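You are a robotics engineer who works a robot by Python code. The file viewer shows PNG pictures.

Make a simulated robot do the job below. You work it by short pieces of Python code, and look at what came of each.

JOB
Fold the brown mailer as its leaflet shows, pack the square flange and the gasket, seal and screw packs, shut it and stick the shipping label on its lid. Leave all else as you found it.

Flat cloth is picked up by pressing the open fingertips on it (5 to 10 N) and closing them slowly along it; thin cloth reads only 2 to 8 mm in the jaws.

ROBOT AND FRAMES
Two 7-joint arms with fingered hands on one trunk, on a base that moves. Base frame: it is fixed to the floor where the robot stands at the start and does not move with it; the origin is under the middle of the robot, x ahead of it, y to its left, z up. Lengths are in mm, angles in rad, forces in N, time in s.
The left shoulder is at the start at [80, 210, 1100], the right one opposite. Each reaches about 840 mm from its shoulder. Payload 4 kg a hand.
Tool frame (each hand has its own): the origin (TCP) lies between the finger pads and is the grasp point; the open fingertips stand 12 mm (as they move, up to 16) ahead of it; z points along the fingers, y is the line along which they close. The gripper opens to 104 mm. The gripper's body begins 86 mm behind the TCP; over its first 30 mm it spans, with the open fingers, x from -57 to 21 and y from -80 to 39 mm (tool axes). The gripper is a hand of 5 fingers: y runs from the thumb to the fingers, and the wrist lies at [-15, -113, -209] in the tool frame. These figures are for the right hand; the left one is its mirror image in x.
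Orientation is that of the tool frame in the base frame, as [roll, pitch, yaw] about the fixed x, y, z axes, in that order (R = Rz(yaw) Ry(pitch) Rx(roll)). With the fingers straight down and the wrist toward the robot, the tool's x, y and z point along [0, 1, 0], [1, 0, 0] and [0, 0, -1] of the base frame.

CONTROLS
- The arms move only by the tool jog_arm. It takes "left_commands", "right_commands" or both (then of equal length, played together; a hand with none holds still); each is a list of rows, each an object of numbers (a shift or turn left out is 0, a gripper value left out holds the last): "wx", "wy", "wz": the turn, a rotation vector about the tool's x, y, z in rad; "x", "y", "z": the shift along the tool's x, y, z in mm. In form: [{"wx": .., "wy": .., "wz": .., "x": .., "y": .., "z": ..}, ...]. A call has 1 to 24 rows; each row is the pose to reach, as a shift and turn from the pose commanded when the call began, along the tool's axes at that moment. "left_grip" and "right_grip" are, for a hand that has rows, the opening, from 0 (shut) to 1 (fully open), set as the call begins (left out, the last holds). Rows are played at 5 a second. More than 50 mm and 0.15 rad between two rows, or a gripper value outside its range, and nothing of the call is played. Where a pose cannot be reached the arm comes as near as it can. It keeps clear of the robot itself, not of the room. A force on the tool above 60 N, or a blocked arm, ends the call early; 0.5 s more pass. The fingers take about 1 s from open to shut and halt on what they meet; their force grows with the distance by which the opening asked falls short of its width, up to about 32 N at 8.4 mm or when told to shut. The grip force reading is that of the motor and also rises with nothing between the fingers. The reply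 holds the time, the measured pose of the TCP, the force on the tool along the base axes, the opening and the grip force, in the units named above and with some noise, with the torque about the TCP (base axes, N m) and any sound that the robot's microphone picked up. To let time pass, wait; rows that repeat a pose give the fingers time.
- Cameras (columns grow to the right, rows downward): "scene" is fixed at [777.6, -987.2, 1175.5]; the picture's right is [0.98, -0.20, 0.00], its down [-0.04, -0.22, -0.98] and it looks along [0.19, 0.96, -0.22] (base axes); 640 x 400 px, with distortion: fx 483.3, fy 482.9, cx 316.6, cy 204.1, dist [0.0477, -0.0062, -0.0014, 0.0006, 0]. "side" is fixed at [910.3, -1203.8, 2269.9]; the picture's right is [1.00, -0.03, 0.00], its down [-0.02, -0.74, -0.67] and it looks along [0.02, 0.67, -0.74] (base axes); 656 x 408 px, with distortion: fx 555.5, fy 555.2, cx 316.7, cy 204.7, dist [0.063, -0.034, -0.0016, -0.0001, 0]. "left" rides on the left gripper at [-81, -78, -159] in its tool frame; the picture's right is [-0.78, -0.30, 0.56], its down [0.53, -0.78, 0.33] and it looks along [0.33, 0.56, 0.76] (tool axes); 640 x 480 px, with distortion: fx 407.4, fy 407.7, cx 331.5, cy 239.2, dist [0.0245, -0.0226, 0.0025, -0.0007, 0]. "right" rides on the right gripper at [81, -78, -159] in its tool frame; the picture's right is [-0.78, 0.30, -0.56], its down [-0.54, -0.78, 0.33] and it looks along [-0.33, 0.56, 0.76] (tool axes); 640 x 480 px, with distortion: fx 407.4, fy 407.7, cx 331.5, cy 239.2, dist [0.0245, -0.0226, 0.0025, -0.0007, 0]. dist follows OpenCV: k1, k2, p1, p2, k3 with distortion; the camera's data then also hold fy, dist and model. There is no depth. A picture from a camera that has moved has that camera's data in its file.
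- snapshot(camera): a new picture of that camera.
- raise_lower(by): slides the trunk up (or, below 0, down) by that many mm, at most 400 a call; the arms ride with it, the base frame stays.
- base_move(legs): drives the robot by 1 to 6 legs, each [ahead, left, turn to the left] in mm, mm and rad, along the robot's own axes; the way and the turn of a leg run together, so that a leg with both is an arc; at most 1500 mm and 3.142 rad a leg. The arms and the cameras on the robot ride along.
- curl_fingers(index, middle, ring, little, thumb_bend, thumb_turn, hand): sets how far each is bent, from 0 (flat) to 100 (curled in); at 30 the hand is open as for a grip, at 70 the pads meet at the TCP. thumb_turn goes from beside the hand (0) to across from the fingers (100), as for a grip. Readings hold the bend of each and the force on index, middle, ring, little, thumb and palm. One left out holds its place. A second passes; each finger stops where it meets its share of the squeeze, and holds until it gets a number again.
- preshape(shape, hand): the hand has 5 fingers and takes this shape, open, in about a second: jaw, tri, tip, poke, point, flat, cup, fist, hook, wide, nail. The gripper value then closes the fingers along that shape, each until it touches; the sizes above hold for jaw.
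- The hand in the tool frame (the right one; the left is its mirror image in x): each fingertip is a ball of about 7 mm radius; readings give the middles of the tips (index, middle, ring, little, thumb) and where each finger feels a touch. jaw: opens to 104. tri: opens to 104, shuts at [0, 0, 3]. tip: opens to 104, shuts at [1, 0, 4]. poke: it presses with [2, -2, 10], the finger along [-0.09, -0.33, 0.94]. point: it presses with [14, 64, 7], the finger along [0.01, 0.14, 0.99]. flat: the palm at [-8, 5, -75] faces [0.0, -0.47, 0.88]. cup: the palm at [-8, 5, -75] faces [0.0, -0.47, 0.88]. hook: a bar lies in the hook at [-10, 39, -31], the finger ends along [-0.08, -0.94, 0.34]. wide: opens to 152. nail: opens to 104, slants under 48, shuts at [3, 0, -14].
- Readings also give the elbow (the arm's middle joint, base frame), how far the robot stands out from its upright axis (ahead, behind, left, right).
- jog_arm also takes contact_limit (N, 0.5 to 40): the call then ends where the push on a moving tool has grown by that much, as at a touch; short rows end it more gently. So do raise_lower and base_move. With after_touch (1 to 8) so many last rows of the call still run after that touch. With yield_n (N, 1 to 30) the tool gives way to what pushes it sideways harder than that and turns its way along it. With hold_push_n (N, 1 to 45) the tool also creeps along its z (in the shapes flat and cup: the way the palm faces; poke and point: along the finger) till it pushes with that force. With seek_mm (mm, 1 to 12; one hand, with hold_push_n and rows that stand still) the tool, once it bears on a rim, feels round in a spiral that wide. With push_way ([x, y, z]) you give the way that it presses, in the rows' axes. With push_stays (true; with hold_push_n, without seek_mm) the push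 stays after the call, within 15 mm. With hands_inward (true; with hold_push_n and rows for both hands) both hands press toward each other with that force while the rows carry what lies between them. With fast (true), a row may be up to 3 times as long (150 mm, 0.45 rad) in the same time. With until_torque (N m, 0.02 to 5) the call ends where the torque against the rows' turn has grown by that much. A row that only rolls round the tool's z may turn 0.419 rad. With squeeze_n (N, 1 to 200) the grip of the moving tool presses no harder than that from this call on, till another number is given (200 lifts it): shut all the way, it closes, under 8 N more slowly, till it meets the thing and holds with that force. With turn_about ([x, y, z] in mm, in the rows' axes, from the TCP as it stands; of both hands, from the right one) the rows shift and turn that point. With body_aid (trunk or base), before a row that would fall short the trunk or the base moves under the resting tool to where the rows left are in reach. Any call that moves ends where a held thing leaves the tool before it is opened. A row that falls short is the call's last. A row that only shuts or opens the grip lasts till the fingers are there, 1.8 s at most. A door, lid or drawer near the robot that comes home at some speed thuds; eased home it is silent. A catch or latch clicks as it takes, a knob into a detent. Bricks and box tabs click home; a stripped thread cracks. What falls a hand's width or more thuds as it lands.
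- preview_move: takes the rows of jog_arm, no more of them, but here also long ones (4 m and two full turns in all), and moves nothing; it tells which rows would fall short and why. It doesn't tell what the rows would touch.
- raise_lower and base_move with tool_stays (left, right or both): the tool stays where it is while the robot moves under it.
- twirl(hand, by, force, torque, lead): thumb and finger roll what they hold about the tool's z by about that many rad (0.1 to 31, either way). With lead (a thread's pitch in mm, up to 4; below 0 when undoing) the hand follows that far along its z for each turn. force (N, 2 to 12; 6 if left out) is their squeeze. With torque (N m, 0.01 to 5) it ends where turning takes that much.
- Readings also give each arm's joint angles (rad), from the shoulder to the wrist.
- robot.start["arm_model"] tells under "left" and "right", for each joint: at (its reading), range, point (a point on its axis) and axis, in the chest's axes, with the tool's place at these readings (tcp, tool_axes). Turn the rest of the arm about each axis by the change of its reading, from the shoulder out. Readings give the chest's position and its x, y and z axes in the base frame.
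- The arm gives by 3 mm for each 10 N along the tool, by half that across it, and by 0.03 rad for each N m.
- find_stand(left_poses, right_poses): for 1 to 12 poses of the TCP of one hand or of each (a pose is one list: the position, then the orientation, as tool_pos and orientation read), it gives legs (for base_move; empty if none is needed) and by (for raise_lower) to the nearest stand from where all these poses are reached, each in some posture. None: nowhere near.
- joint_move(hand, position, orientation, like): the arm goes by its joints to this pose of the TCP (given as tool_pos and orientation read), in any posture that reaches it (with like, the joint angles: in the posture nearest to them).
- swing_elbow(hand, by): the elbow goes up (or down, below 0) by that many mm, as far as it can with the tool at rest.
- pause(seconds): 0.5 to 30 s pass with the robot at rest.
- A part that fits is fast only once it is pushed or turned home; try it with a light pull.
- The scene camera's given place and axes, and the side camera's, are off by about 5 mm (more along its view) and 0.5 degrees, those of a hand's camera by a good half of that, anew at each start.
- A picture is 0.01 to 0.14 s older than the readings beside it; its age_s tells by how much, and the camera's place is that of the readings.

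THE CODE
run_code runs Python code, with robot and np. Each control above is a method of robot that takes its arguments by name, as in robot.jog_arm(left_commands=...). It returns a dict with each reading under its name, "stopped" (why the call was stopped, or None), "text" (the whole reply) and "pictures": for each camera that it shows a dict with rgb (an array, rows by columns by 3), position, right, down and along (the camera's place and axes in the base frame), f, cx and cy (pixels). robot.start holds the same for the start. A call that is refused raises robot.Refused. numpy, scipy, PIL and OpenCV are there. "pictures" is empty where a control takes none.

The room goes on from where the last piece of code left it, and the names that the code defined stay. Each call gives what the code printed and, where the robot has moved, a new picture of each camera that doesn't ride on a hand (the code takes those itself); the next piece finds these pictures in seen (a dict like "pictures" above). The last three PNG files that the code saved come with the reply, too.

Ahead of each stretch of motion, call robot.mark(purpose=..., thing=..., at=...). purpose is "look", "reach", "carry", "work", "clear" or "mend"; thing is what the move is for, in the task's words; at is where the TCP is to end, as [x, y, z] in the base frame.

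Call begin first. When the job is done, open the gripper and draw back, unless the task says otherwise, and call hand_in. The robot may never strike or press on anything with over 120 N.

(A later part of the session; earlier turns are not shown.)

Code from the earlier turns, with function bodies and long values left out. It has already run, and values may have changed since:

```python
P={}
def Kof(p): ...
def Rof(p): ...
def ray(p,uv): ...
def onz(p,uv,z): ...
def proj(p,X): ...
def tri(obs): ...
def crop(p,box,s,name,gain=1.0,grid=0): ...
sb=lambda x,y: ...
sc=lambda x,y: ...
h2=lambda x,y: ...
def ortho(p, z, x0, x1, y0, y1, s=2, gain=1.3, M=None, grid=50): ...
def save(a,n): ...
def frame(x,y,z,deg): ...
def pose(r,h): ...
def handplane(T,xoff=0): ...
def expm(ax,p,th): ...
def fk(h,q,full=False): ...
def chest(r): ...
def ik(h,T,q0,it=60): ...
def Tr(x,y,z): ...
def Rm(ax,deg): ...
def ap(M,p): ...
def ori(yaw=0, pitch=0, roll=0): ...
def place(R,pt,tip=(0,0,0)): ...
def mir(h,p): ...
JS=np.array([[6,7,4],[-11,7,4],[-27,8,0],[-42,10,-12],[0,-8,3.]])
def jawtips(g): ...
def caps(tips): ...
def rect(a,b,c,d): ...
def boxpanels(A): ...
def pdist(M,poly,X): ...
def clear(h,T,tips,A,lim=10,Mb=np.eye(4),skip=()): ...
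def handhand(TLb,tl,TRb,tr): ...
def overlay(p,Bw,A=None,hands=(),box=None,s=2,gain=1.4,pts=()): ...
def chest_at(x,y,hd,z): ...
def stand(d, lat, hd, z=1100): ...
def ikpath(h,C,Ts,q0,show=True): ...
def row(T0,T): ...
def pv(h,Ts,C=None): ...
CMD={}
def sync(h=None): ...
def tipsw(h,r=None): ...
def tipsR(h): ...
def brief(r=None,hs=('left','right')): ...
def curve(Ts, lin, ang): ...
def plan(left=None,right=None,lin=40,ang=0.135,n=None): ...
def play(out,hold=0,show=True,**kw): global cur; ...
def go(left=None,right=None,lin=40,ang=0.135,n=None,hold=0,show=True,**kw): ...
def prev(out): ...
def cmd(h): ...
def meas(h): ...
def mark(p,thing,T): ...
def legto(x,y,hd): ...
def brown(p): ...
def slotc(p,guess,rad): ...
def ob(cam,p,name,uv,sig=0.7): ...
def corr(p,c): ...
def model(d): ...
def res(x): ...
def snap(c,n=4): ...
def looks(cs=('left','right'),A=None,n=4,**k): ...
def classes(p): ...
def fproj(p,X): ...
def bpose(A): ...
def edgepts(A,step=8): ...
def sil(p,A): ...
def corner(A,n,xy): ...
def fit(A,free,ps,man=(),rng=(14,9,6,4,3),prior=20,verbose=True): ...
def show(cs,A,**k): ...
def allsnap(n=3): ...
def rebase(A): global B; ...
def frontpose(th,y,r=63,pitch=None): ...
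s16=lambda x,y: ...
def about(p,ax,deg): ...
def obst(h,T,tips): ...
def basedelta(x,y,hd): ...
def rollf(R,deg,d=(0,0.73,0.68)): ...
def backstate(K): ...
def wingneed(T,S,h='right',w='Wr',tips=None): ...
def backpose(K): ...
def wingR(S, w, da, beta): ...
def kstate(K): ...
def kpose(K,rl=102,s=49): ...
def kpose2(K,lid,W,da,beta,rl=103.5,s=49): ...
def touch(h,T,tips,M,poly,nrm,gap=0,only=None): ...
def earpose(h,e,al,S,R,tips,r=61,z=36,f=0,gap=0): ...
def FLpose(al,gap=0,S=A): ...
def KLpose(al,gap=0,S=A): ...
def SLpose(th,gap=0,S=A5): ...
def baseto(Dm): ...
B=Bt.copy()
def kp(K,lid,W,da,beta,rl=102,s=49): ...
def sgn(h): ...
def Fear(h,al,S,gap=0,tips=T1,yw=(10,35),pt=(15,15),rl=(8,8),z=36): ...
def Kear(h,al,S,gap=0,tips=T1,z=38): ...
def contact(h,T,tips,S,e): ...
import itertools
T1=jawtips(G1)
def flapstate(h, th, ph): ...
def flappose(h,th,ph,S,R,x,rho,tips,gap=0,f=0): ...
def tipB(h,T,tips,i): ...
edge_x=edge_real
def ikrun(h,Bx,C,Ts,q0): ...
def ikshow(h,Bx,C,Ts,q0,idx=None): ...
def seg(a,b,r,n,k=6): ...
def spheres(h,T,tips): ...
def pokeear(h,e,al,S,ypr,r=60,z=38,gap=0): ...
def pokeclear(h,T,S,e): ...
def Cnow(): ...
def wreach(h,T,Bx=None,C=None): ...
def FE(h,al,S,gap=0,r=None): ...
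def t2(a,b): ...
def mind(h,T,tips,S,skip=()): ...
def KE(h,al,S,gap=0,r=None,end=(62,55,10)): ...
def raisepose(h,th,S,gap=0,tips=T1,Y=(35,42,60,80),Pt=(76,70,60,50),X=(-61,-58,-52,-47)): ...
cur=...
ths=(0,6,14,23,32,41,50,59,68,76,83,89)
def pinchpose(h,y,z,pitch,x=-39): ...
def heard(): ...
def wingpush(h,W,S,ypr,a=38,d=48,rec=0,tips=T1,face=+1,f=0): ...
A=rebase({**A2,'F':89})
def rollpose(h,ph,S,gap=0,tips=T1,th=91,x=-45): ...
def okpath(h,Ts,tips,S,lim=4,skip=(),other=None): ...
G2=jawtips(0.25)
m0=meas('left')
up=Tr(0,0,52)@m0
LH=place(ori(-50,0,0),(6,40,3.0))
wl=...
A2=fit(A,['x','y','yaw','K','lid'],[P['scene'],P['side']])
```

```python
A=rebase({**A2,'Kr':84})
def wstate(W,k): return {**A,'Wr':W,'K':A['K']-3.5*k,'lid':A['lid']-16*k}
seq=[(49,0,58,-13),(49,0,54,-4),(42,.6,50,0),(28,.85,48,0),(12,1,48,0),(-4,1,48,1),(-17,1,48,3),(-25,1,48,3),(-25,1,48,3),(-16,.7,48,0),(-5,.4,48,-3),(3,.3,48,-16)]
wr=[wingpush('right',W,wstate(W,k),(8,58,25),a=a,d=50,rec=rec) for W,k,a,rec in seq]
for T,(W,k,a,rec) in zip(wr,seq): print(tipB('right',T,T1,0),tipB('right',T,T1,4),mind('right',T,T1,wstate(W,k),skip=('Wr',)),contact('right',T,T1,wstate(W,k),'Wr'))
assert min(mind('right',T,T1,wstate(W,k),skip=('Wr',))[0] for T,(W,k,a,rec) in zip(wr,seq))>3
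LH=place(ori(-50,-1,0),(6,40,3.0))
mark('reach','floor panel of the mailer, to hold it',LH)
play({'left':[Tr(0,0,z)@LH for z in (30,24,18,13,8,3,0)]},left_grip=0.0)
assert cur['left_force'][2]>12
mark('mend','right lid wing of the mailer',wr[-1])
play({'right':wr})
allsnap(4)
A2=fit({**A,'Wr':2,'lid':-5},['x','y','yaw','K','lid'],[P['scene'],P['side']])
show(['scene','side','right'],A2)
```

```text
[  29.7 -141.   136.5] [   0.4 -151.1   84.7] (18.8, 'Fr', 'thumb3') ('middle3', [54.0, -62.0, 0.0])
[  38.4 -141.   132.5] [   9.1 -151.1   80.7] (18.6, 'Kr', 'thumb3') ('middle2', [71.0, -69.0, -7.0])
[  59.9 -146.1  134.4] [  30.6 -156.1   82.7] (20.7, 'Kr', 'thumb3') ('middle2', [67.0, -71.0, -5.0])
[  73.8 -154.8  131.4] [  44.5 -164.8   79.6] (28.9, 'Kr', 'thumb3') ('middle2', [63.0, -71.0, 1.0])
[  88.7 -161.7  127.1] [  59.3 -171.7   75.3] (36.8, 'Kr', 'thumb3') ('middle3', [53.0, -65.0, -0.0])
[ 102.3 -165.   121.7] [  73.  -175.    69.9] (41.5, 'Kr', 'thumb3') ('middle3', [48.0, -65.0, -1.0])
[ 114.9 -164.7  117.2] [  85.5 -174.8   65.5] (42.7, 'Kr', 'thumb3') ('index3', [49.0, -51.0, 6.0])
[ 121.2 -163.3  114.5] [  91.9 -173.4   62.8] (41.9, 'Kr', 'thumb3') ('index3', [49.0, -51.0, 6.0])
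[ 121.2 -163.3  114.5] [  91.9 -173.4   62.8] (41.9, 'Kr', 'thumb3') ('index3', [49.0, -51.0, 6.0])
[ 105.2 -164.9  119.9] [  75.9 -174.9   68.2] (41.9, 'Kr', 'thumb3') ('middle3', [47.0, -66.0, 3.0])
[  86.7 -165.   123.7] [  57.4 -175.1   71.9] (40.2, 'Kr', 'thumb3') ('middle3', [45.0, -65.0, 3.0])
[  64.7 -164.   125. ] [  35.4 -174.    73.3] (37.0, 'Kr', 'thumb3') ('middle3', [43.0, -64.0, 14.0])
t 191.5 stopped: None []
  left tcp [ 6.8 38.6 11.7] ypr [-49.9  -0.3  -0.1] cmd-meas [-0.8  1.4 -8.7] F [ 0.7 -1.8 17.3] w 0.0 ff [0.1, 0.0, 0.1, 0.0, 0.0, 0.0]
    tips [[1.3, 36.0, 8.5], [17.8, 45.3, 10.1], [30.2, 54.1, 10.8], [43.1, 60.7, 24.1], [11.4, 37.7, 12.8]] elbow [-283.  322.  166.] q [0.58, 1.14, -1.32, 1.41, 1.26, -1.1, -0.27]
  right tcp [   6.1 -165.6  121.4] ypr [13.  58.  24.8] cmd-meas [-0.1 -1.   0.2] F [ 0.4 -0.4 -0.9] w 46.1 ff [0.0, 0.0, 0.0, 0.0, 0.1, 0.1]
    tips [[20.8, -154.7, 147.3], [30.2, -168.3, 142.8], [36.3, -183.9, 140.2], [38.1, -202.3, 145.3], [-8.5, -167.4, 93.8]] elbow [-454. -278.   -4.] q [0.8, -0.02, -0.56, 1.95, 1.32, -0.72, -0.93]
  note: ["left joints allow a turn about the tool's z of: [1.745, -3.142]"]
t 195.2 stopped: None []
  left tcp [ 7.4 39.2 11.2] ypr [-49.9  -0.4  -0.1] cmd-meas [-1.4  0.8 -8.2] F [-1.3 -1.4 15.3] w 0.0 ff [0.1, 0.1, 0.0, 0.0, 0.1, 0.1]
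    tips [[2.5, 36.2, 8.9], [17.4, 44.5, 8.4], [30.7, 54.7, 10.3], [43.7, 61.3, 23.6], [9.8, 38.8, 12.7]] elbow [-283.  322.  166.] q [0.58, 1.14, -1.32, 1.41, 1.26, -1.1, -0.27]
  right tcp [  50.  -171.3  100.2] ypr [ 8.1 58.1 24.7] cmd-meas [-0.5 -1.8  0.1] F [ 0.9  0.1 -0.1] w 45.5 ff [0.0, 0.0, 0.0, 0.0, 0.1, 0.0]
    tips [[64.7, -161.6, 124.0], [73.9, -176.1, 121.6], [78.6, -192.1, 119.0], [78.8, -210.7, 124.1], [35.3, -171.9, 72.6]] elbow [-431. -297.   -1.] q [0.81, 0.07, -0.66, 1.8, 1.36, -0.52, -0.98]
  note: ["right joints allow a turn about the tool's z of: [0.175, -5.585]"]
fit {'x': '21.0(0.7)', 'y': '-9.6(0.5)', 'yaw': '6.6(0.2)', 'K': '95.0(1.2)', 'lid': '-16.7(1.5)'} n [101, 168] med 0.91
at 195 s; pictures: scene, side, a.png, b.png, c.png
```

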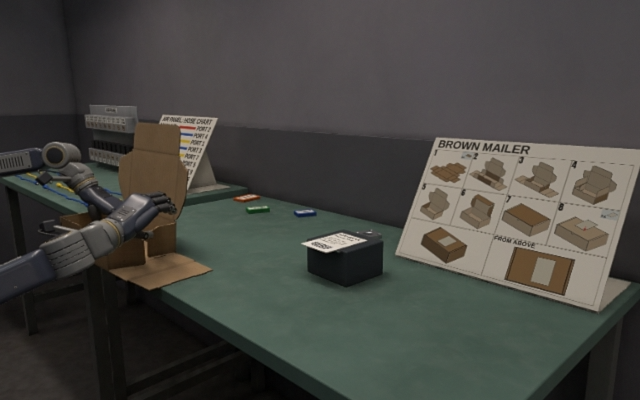

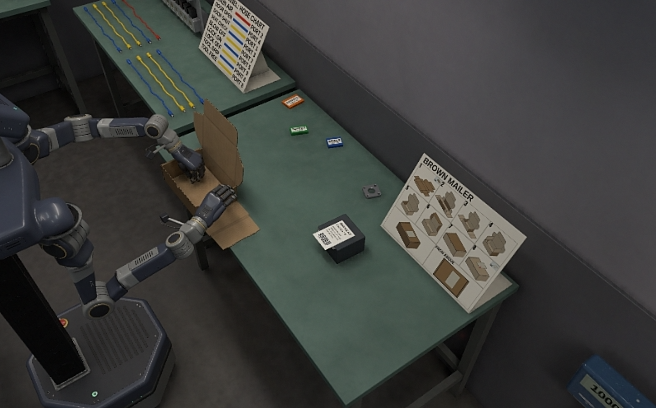

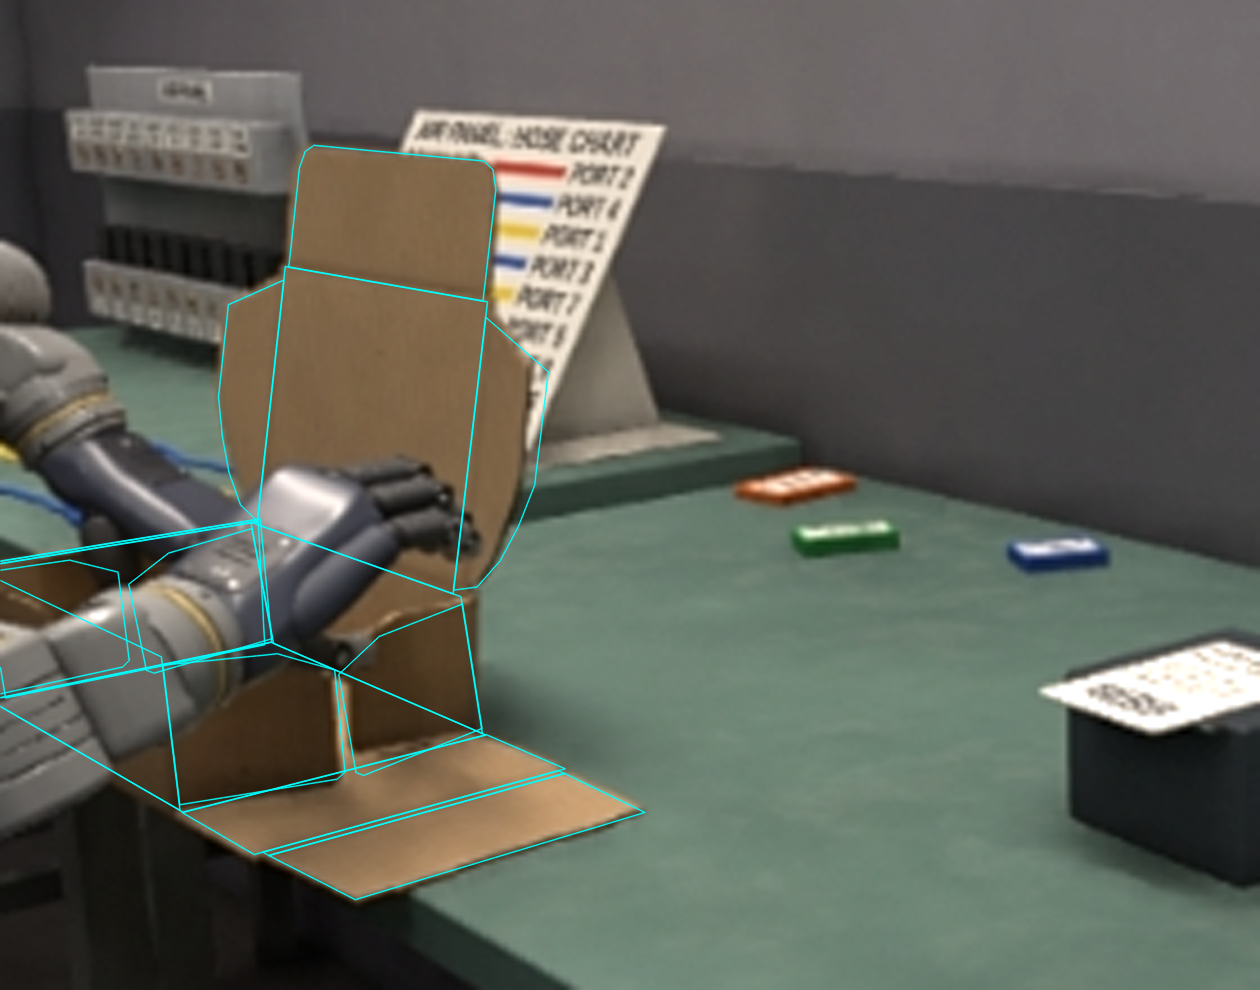

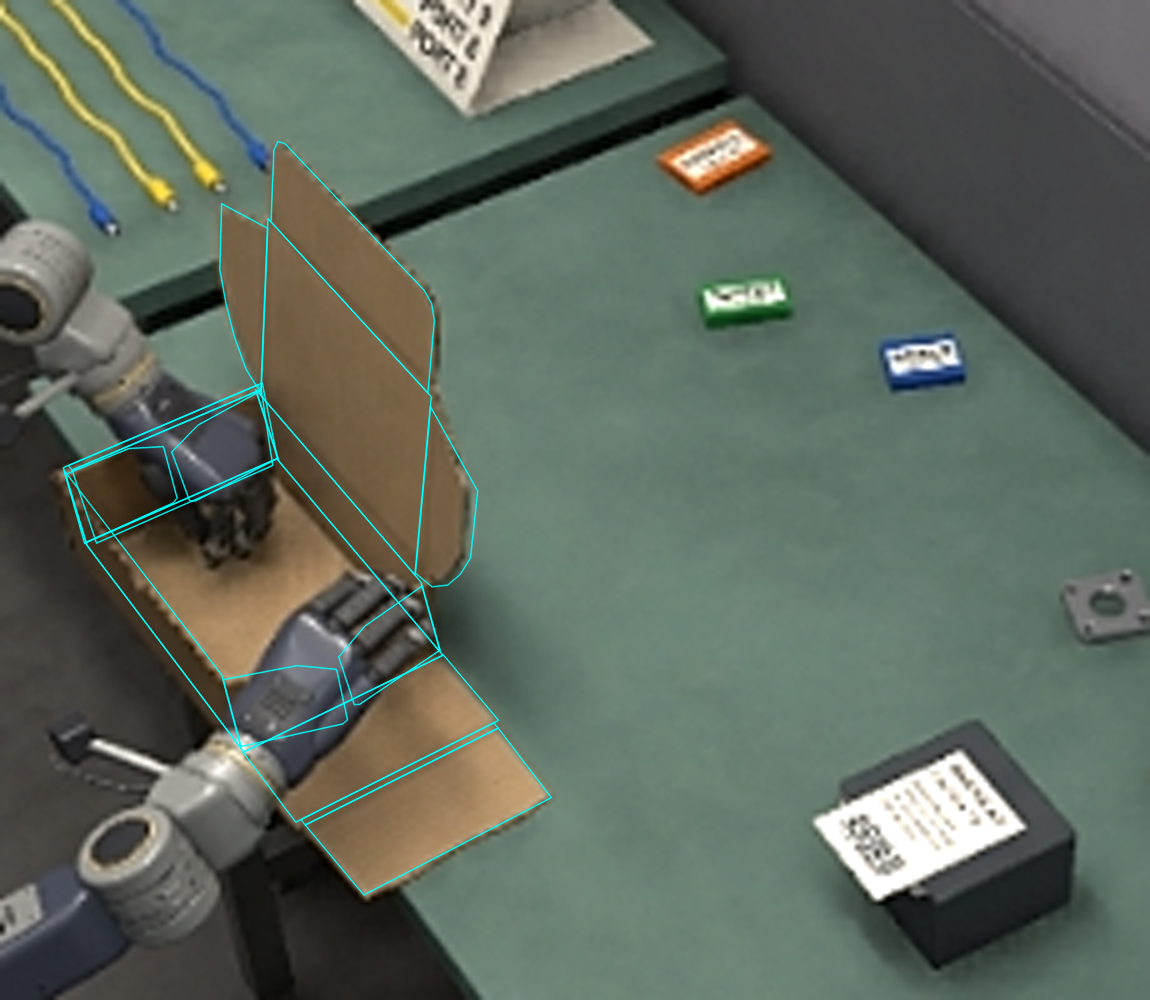

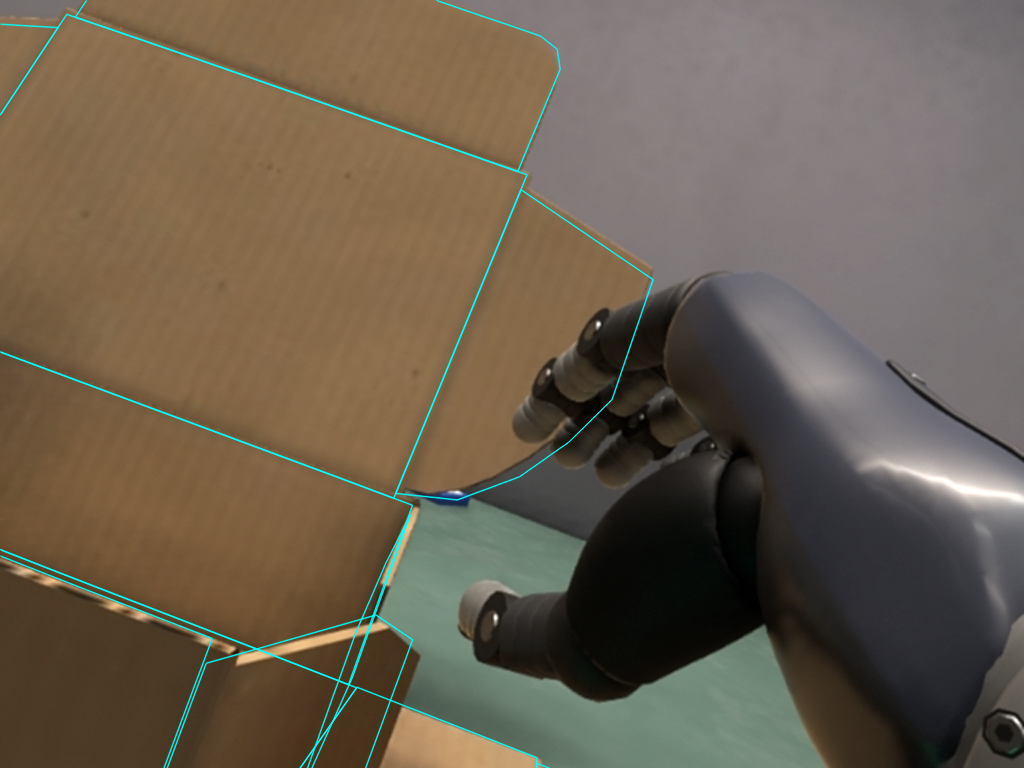

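```python
A3=fit({**A,'x':17,'y':-9,'yaw':7,'K':87,'lid':-7,'Wr':15},['x','y','yaw','lid','Wr'],[P['scene'],P['side']],rng=(9,6,4,3))
A3=fit(A3,['x','y','yaw','K','lid','Wr'],[P['scene'],P['side']],rng=(4,3))
show(['scene','side','left'],A3)
```

```text
fit {'x': '16.5(0.4)', 'y': '-11.2(0.5)', 'yaw': '7.9(0.1)', 'lid': '-7.2(0.2)', 'Wr': '14.2(0.6)'} n [110, 174] med 0.65
fit {'x': '15.5(0.6)', 'y': '-11.2(0.5)', 'yaw': '8.1(0.1)', 'K': '85.8(0.9)', 'lid': '-5.9(1.0)', 'Wr': '14.7(0.7)'} n [107, 173] med 0.63
at 195 s; pictures: a.png, b.png, c.png
```

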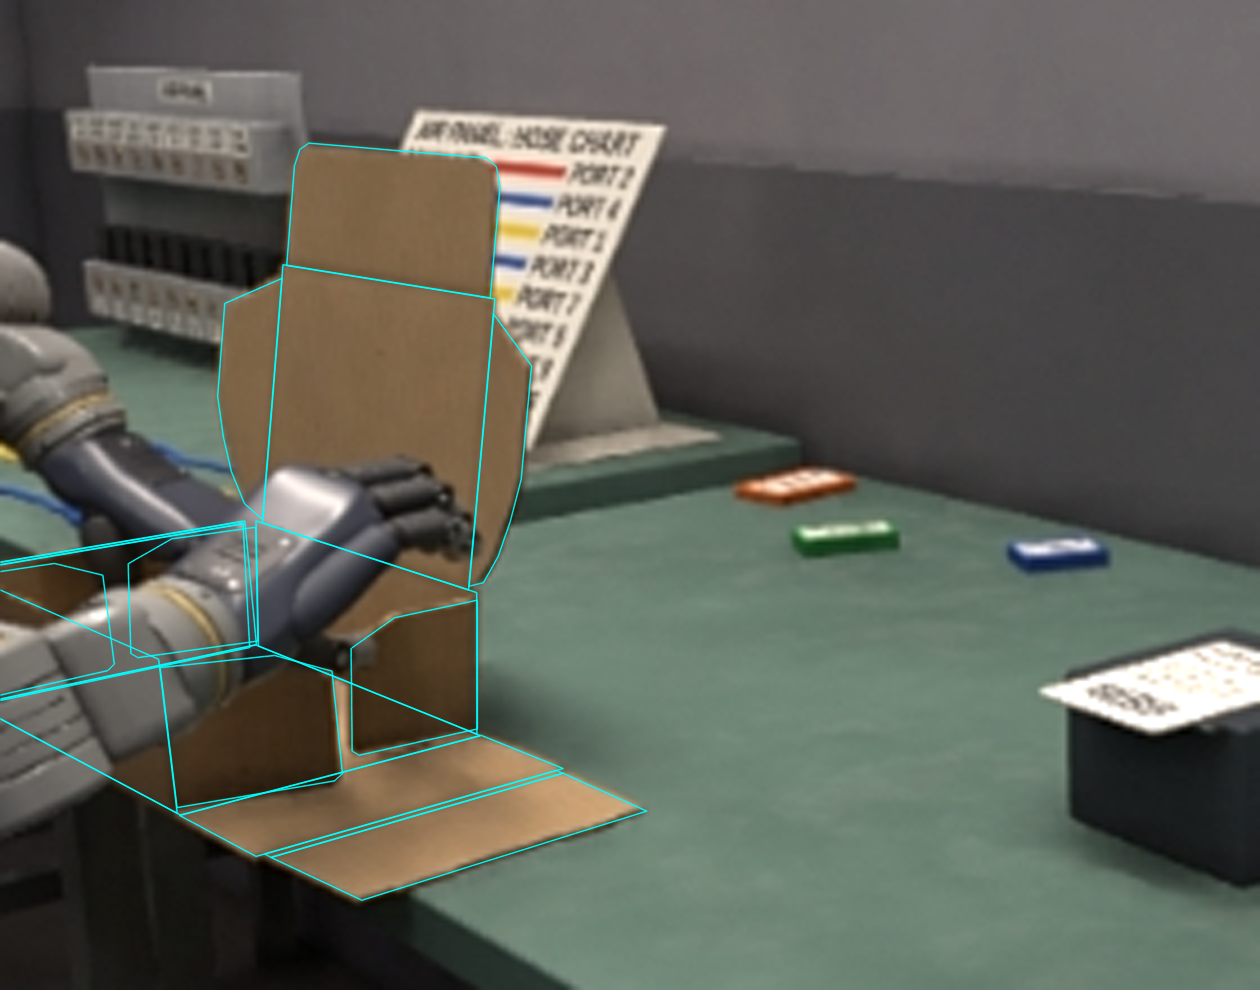

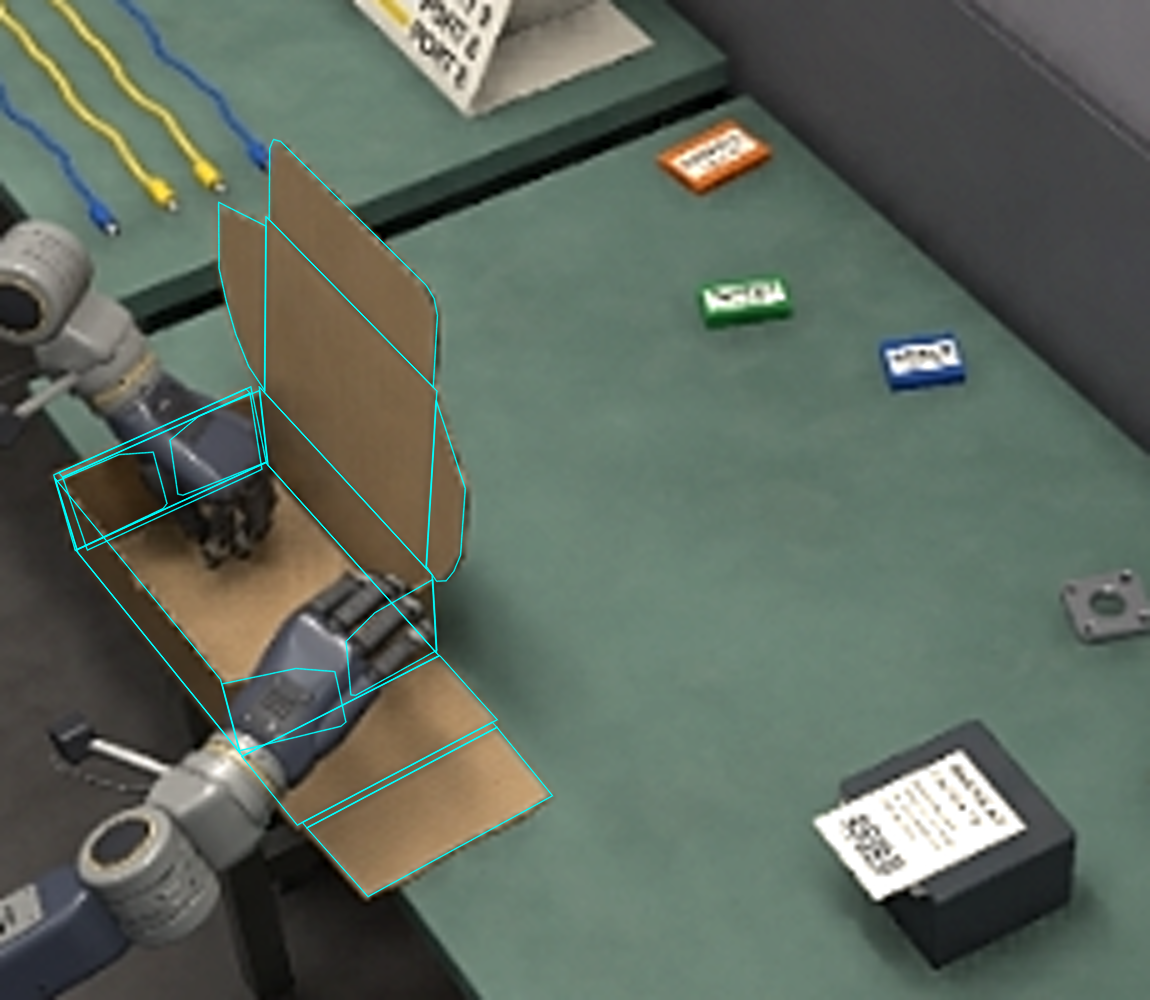

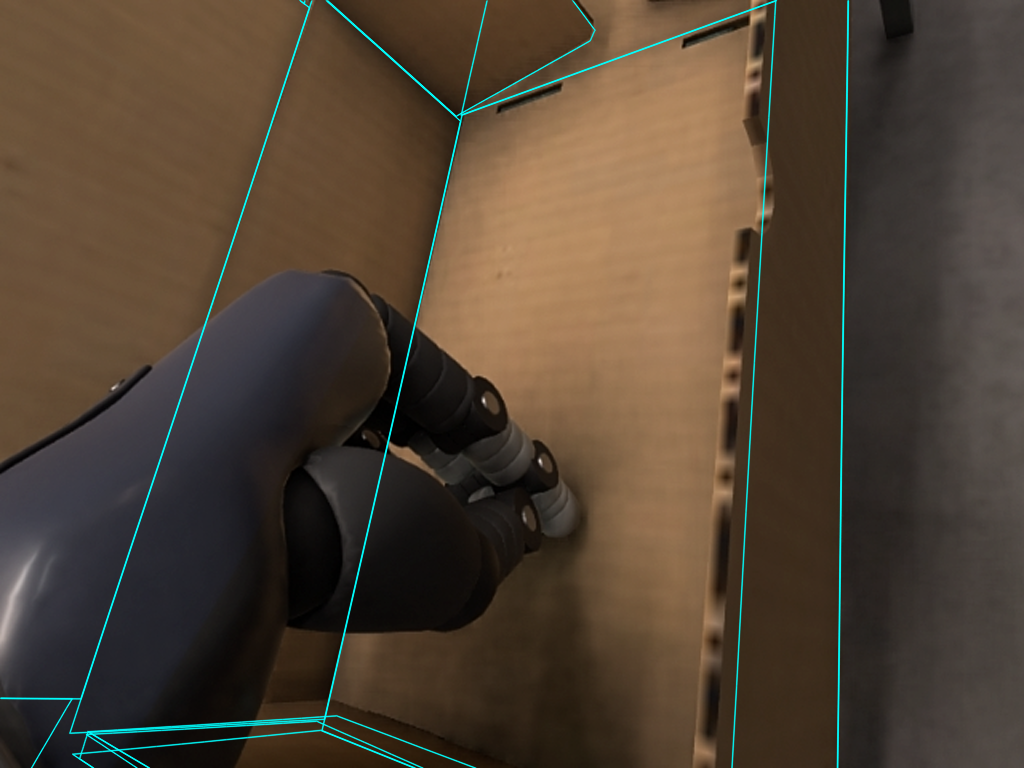

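```python
A=rebase({**A3,'F':90,'Fr':70}); print(edge_x(0),edge_x(-245),meas('right')[:3,3],meas('left')[:3,3])
def thumbear(al,ypr,gap=0,z=48,r=58): return earpose('right','Fr',al,A,ori(*ypr),T1,r=r,z=z,f=4,gap=gap)
o=[]
for ypr in itertools.product((20,32,44,56),(35,45,55),(0,12,24)):
    ms=[mind('right',thumbear(al,ypr),T1,{**A,'Fr':al},skip=('Fr',)) for al in (70,95,120)]
    T=thumbear(120,ypr); c=contact('right',T,T1,{**A,'Fr':120},'Fr')
    if c[0]=='thumb3' and c[1][1]>48: o.append((min(ms),ypr,c,handhand(meas('left'),JS,T,T1)[0]))
for x in sorted(o,key=lambda x:-x[0][0])[:14]: print(x)
```

```text
-38.56507345190946 -48.84985949882686 [  11.7 -163.4  100.2] [-0.9 51.  11.2]
((19.6, 'Kr', 'ring3'), (56, 55, 12), ('thumb3', [48.0, 58.0, -9.0]), 72.6)
((15.4, 'Kr', 'little3'), (56, 55, 24), ('thumb3', [48.0, 58.0, -9.0]), 73.7)
((15.2, 'Kr', 'ring3'), (44, 55, 24), ('thumb3', [48.0, 58.0, -9.0]), 76.4)
((14.8, 'F', 'thumb1'), (44, 55, 12), ('thumb3', [48.0, 58.0, -9.0]), 75.5)
((14.6, 'F', 'thumb1'), (56, 45, 0), ('thumb3', [48.0, 58.0, -9.0]), 64.9)
((13.1, 'F', 'thumb1'), (56, 55, 0), ('thumb3', [48.0, 58.0, -9.0]), 71.7)
((12.0, 'Kr', 'ring3'), (44, 45, 12), ('thumb3', [48.0, 58.0, -9.0]), 69.7)
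((11.4, 'Kr', 'ring3'), (32, 55, 24), ('thumb3', [48.0, 58.0, -9.0]), 80.7)
((10.6, 'Kr', 'ring3'), (56, 45, 12), ('thumb3', [48.0, 58.0, -9.0]), 65.6)
((7.2, 'Kr', 'ring3'), (56, 45, 24), ('thumb3', [48.0, 58.0, -9.0]), 66.4)
((6.7, 'Kr', 'ring3'), (56, 35, 0), ('thumb3', [48.0, 58.0, -9.0]), 60.1)
((6.6, 'Kr', 'ring3'), (32, 45, 12), ('thumb3', [48.0, 58.0, -9.0]), 75.9)
((6.6, 'F', 'thumb1'), (44, 45, 0), ('thumb3', [48.0, 58.0, -9.0]), 69.2)
((6.5, 'Kr', 'ring3'), (44, 45, 24), ('thumb3', [48.0, 58.0, -9.0]), 70.4)
at 195 s; pictures: none, as the robot has not moved
```

```python
YE=(40,55,18)
w0=plan(right=[Tr(-8,-6,14)@thumbear(68,(28,56,21),gap=10),thumbear(70,YE,gap=4)],lin=20)['right']
okpath('right',w0,T1,A,lim=3)
sw=[thumbear(a,YE) for a in (84,100,113,120,121,114,102,90,78)]
wr=list(w0)+sw
LH=Tr(0,0,-4)@cmd('left')
mark('mend','front right ear of the mailer',sw[-1])
play({'right':wr,'left':[Tr(0,0,2)@LH]+[LH]*(len(wr)-1)})
allsnap(4)
A2=fit({**A,'Fr':88},['x','y','yaw','K','lid'],[P['scene'],P['side']],rng=(6,4,3))
show(['side','left','right'],A2)
```

```text
right [14.2, 17.5, 20.0, 18.5, 4.0] (4.0, 'Fr', 'thumb3')
t 198.5 stopped: None []
  left tcp [-0.8 50.6 11. ] ypr [-57.8  -0.   -0. ] cmd-meas [0. 0. 0.] F [ 0.9 -1.6 24.6] w 0.0 ff [0.0, 0.0, 0.1, 0.1, 0.0, 0.1]
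    tips [[-6.6, 48.8, 9.1], [9.8, 54.5, 8.2], [24.4, 62.7, 10.2], [38.1, 67.6, 23.5], [1.5, 49.9, 12.5]] elbow [-252.  369.  168.] q [0.58, 1.13, -1.32, 1.41, 1.26, -1.1, -0.27]
  right tcp [ -11.5 -133.4   73.2] ypr [40.  54.9 18.2] cmd-meas [-0.7 -0.9  0.1] F [ 0.2 -0.6  0.6] w 46.0 ff [0.1, 0.1, 0.0, 0.0, 0.1, 0.0]
    tips [[-2.6, -116.2, 95.6], [12.0, -125.3, 93.9], [23.4, -137.7, 92.3], [31.8, -153.8, 98.7], [-24.6, -142.7, 46.3]] elbow [-423. -288.   15.] q [0.8, 0.39, -0.62, 1.45, 1.77, -1.13, -1.2]
  note: ["left joints allow a turn about the tool's z of: [1.745, -3.142]", "right joints allow a turn about the tool's z of: [3.491, -2.269]"]
fit {'x': '-0.2(0.5)', 'y': '0.3(0.5)', 'yaw': '0.1(0.1)', 'K': '85.1(0.7)', 'lid': '-4.9(0.8)'} n [109, 176] med 0.62
at 198 s; pictures: scene, side, a.png, b.png, c.png
```

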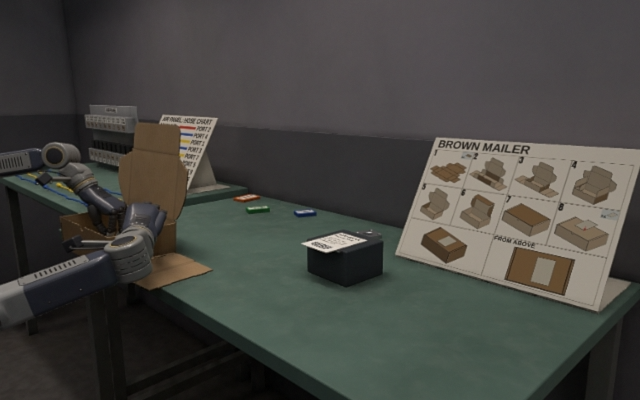

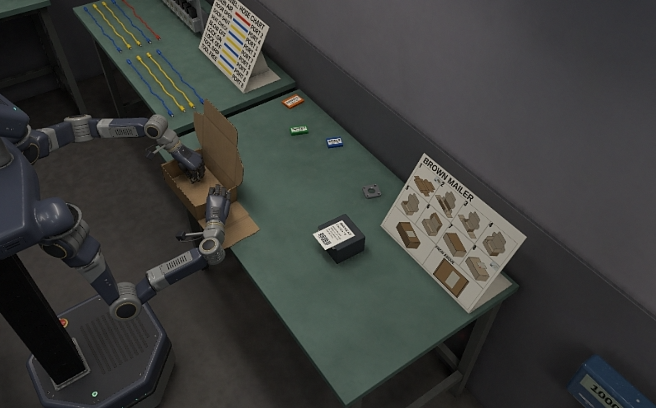

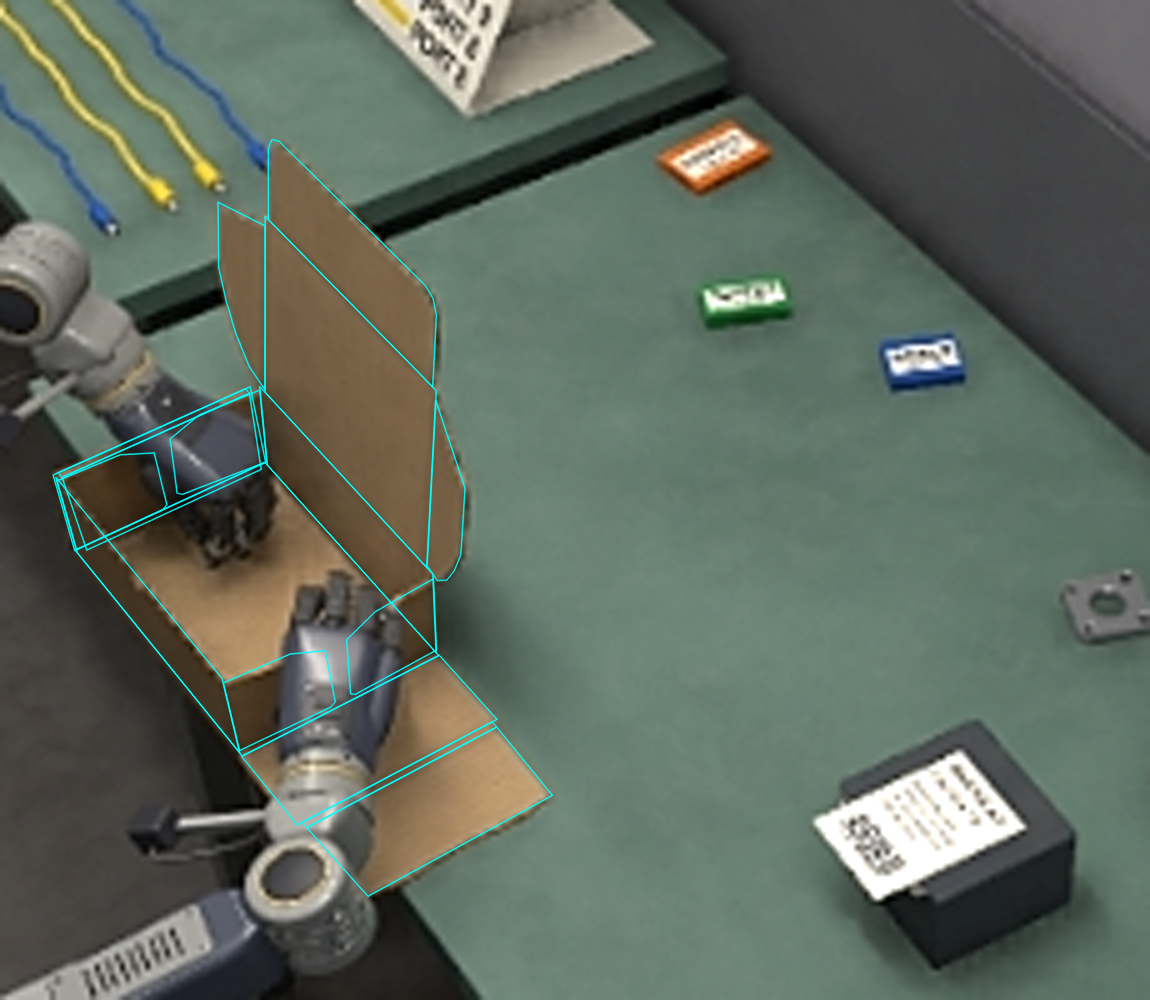

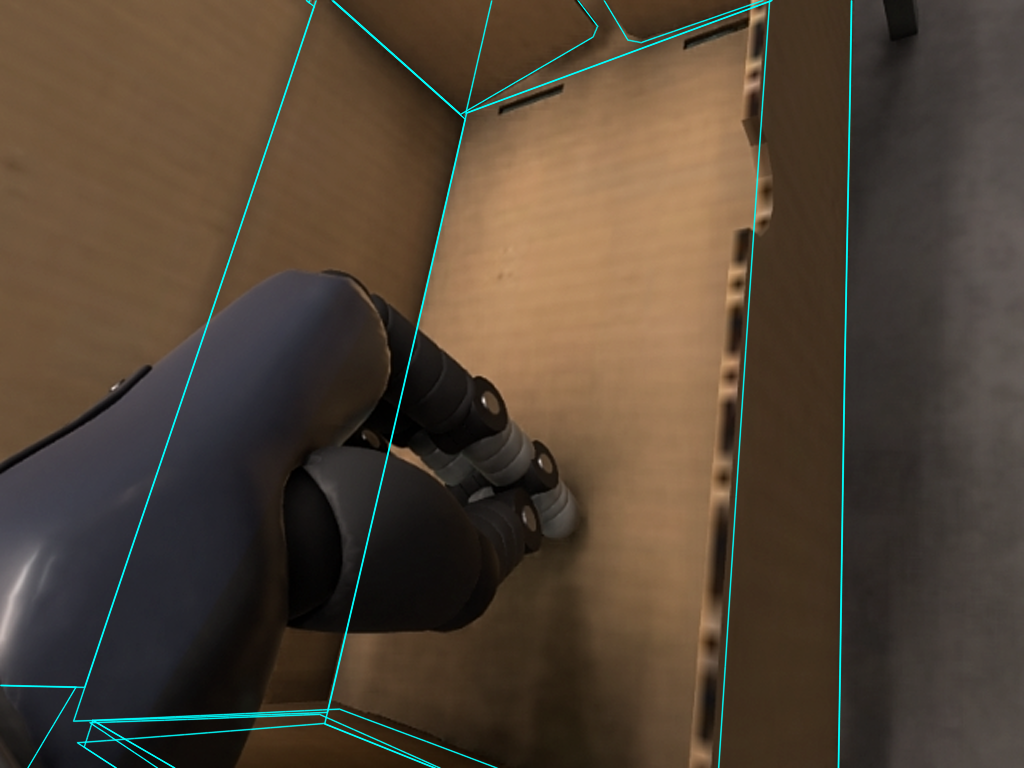

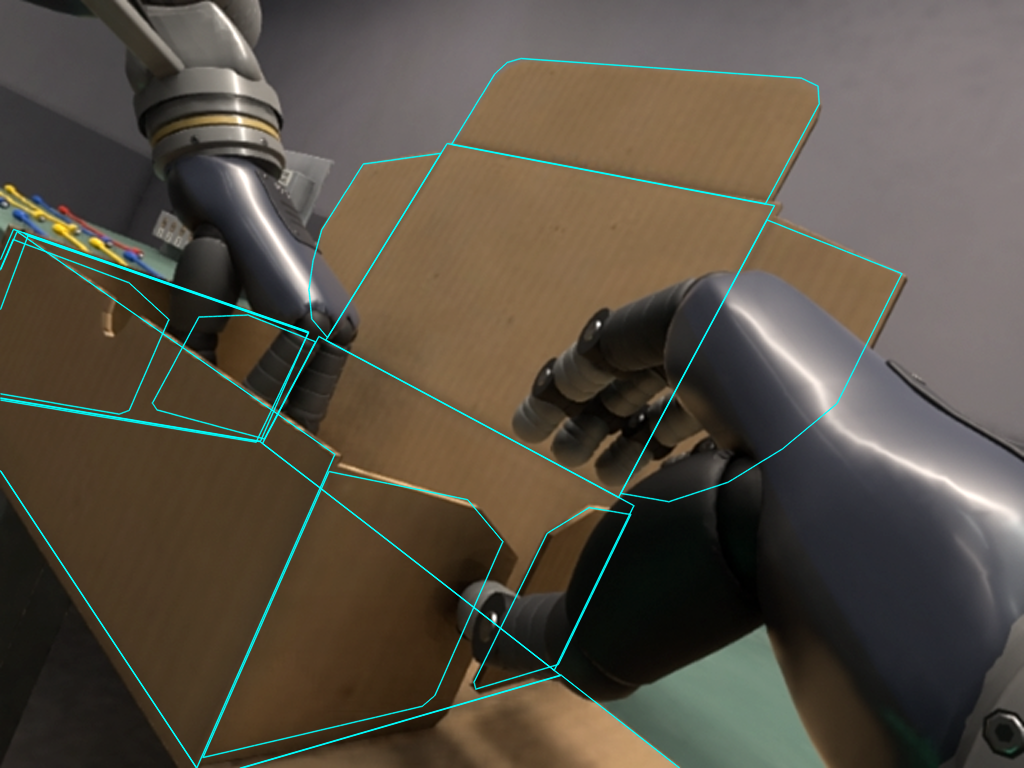

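```python
CMD['left']=B@LH
A=rebase(A2)
allsnap(6)
crop(P['left'],(280,0,490,90),6,'a.png',gain=2.2,grid=10)
crop(P['right'],(110,260,370,480),4.5,'b.png',gain=2.0,grid=20)
for nm,p in (('slotF a',[-57,-119.6,0]),('slotF b',[-27,-119.6,0]),('slotK a',[27,-119.6,0]),('slotK b',[57,-119.6,0])): print(nm,proj(P['left'],ap(B,p)))
for fr in (82,86,90):
    print(fr,[proj(P['left'],ap(B,corner({**A,'Fr':fr},'Fr',xy))).round(0).tolist() for xy in ((3,71),(6,75))],[proj(P['left'],ap(B,corner({**A,'Kr':fr},'Kr',xy))).round(0).tolist() for xy in ((3,-71),(6,-75))],[proj(P['right'],ap(B,corner({**A,'Fr':fr},'Fr',xy))).round(0).tolist() for xy in ((3,0),(73,0),(3,71),(59,75),(71,50))])
```

```text
slotF a [[485.2   7.7]]
slotF b [[430.8  27. ]]
slotK a [[350.9  55.5]]
slotK b [[314.2  68.6]]
82 [[[403.0, 16.0]], [[394.0, 14.0]]] [[[370.0, 20.0]], [[373.0, 13.0]]] [[[126.0, 473.0]], [[205.0, 294.0]], [[272.0, 451.0]], [[324.0, 346.0]], [[299.0, 317.0]]]
86 [[[401.0, 23.0]], [[393.0, 21.0]]] [[[370.0, 26.0]], [[373.0, 19.0]]] [[[126.0, 473.0]], [[205.0, 294.0]], [[266.0, 444.0]], [[317.0, 341.0]], [[294.0, 313.0]]]
90 [[[400.0, 29.0]], [[391.0, 28.0]]] [[[369.0, 32.0]], [[372.0, 26.0]]] [[[126.0, 473.0]], [[205.0, 294.0]], [[260.0, 438.0]], [[310.0, 336.0]], [[289.0, 310.0]]]
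at 198 s; pictures: a.png, b.png
```

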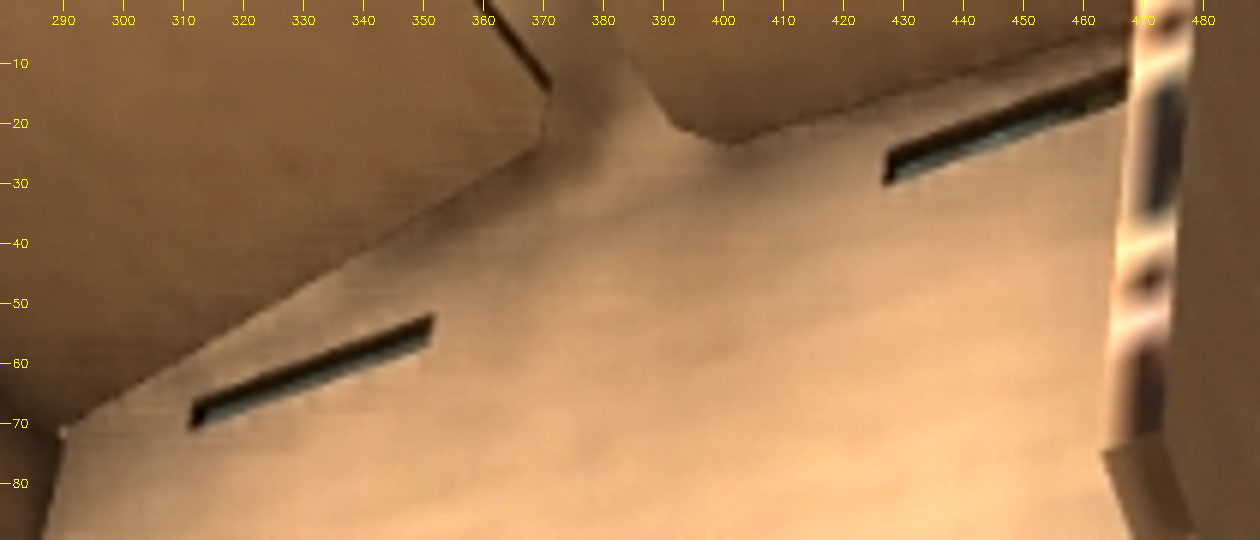

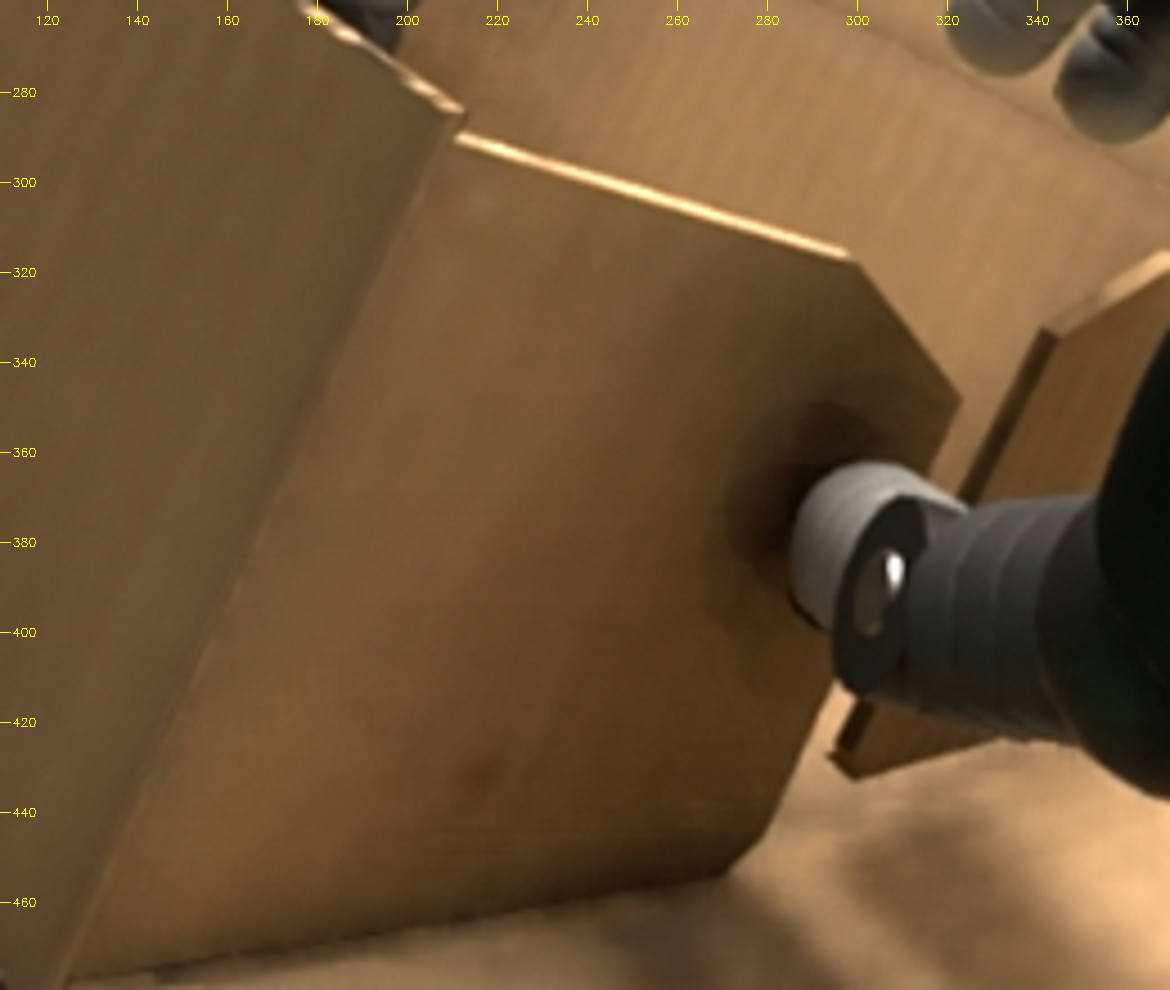

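```python
A={**A,'Fr':85,'Kr':85}
YR=(12,28,55,80); PR_=(82,73,60,50); XR=(-65,-60,-52,-45)
S0=raisepose('right',0,A,gap=7,Y=YR,Pt=PR_,X=XR); pre=Tr(-34,-3,-1)@S0
wa=plan(right=[place(ori(32,58,14),(-60,-190,72)),place(ori(20,70,4),(-122,-235,10)),pre,S0],lin=34)['right']
okpath('right',wa,T1,A,lim=3,other=(meas('left'),JS))
print([tipB('right',S0,T1,i) for i in range(5)],edge_x(-260))
ths=(0,5,11,19,28,38,48,58,67,75,83,89)
wr=[raisepose('right',t,A,Y=YR,Pt=PR_,X=XR) for t in ths]+[rollpose('right',22,A,th=90)]
for T,t in zip(wr,ths): 
    S={**A,'Sr':t,'Ir':8 if t else 0}; print(t,tipB('right',T,T1,0),mind('right',T,T1,S,skip=('Ir',)),contact('right',T,T1,S,'Ir'))
ikshow('right',B,Cnow(),list(wa)+wr,cur['right_joint angles'],idx=(3,6,9,15))
prev({'right':list(wa)+wr})
```

```text
right [25.0, 37.4, 32.3, 32.6, 43.4, 30.9, 21.5, 29.3, 2.7] (2.7, 'table', 'ring3')
 hands 149.6
Traceback (most recent call last):
  File "code112", line 5, in <module>
    okpath('right',wa,T1,A,lim=3,other=(meas('left'),JS))
    ~~~~~~^^^^^^^^^^^^^^^^^^^^^^^^^^^^^^^^^^^^^^^^^^^^^^^
  File "code104", line 5, in okpath
    assert min(m)[0]>=lim
           ^^^^^^^^^^^^^^
AssertionError
at 198 s; pictures: none, as the robot has not moved
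```

```python
YR=(9,26,55,80); PR_=(83,74,60,50); XR=(-66.5,-62,-52,-45)
S0=raisepose('right',0,A,gap=7,Y=YR,Pt=PR_,X=XR); pre=Tr(-34,-3,-1)@S0
wa=plan(right=[place(ori(32,58,14),(-60,-190,72)),place(ori(20,70,4),(-122,-235,10)),pre,S0],lin=34)['right']
okpath('right',wa,T1,A,lim=3,other=(meas('left'),JS))
print([tipB('right',S0,T1,i) for i in range(5)],edge_x(-260))
ths=(0,5,11,19,28,38,48,58,67,75,83,89)
wr=[raisepose('right',t,A,Y=YR,Pt=PR_,X=XR) for t in ths]+[rollpose('right',22,A,th=90)]
for T,t in zip(wr,ths): 
    S={**A,'Sr':t,'Ir':8 if t else 0}; print(t,tipB('right',T,T1,0),mind('right',T,T1,S,skip=('Ir',)),contact('right',T,T1,S,'Ir'))
ikshow('right',B,Cnow(),list(wa)+wr,cur['right_joint angles'],idx=(3,6,9,15))
prev({'right':list(wa)+wr})
```

```text
right [25.4, 37.3, 31.4, 33.4, 45.0, 28.2, 23.5, 30.2, 5.6] (5.6, 'table', 'middle3')
 hands 150.7
[array([ -66.5, -243. ,  -31. ]), array([ -63.3, -259.6,  -30.8]), array([ -64.4, -276.4,  -29.6]), array([ -77. , -293.8,  -27.6]), array([ -73.8, -250.2,  -90.4])] -49.56549730009411
0 [ -66.5 -243.   -23.1] (5.6, 'table', 'middle3') ('middle2', [53.0, -79.0, -8.0])
5 [ -65.7 -244.8  -11.2] (3.5, 'table', 'ring3') ('middle2', [54.0, -81.0, -14.0])
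11 [ -64.8 -245.3    3.8] (3.1, 'table', 'ring3') ('middle2', [57.0, -78.0, -14.0])
19 [ -63.6 -242.5   24.2] (16.9, 'table', 'thumb3') ('index2', [42.0, -79.0, -12.0])
28 [ -62.3 -235.8   45.4] (17.3, 'table', 'thumb3') ('index2', [45.0, -77.0, -10.0])
38 [ -59.3 -224.3   65.7] (18.6, 'table', 'thumb3') ('index2', [51.0, -75.0, -9.0])
48 [ -56.  -208.8   83.4] (27.3, 'Tr', 'index3') ('index2', [50.0, -66.0, -10.0])
58 [ -52.7 -190.9   97.3] (26.8, 'Tr', 'index3') ('index3', [34.0, -53.0, -8.0])
67 [ -50.4 -174.8  106.3] (26.8, 'Tr', 'index3') ('index3', [34.0, -50.0, -8.0])
75 [ -48.5 -159.4  112. ] (26.8, 'Tr', 'index3') ('index3', [34.0, -48.0, -8.0])
83 [ -46.6 -143.3  115.6] (26.8, 'Tr', 'index3') ('index3', [34.0, -47.0, -8.0])
89 [ -45.2 -131.   116.7] (26.8, 'Tr', 'index3') ('index3', [34.0, -45.0, -8.0])
   3 [1.17, -0.16, -0.44, 1.73, 1.71, -1.32, -1.54] err 0 0.00 elbowB [-513. -152.    3.] wrist/chest [ 266. -356. -267.]
   6 [1.3, -0.28, -0.43, 1.33, 2.05, -1.4, -2.22] err 0 0.00 elbowB [-513. -115.   13.] wrist/chest [ 229. -319. -407.]
   9 [1.35, -0.17, -0.71, 1.13, 2.35, -1.3, -2.49] err 0 0.00 elbowB [-506. -148.    3.] wrist/chest [ 272. -296. -436.]
   15 [1.18, 0.16, -0.65, 1.52, 1.88, -1.29, -1.55] err 0 0.00 elbowB [-480. -245.   -2.] wrist/chest [ 338. -393. -255.]
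preview (22 rows): ['every row is in reach']
at 198 s; pictures: scene, side
```

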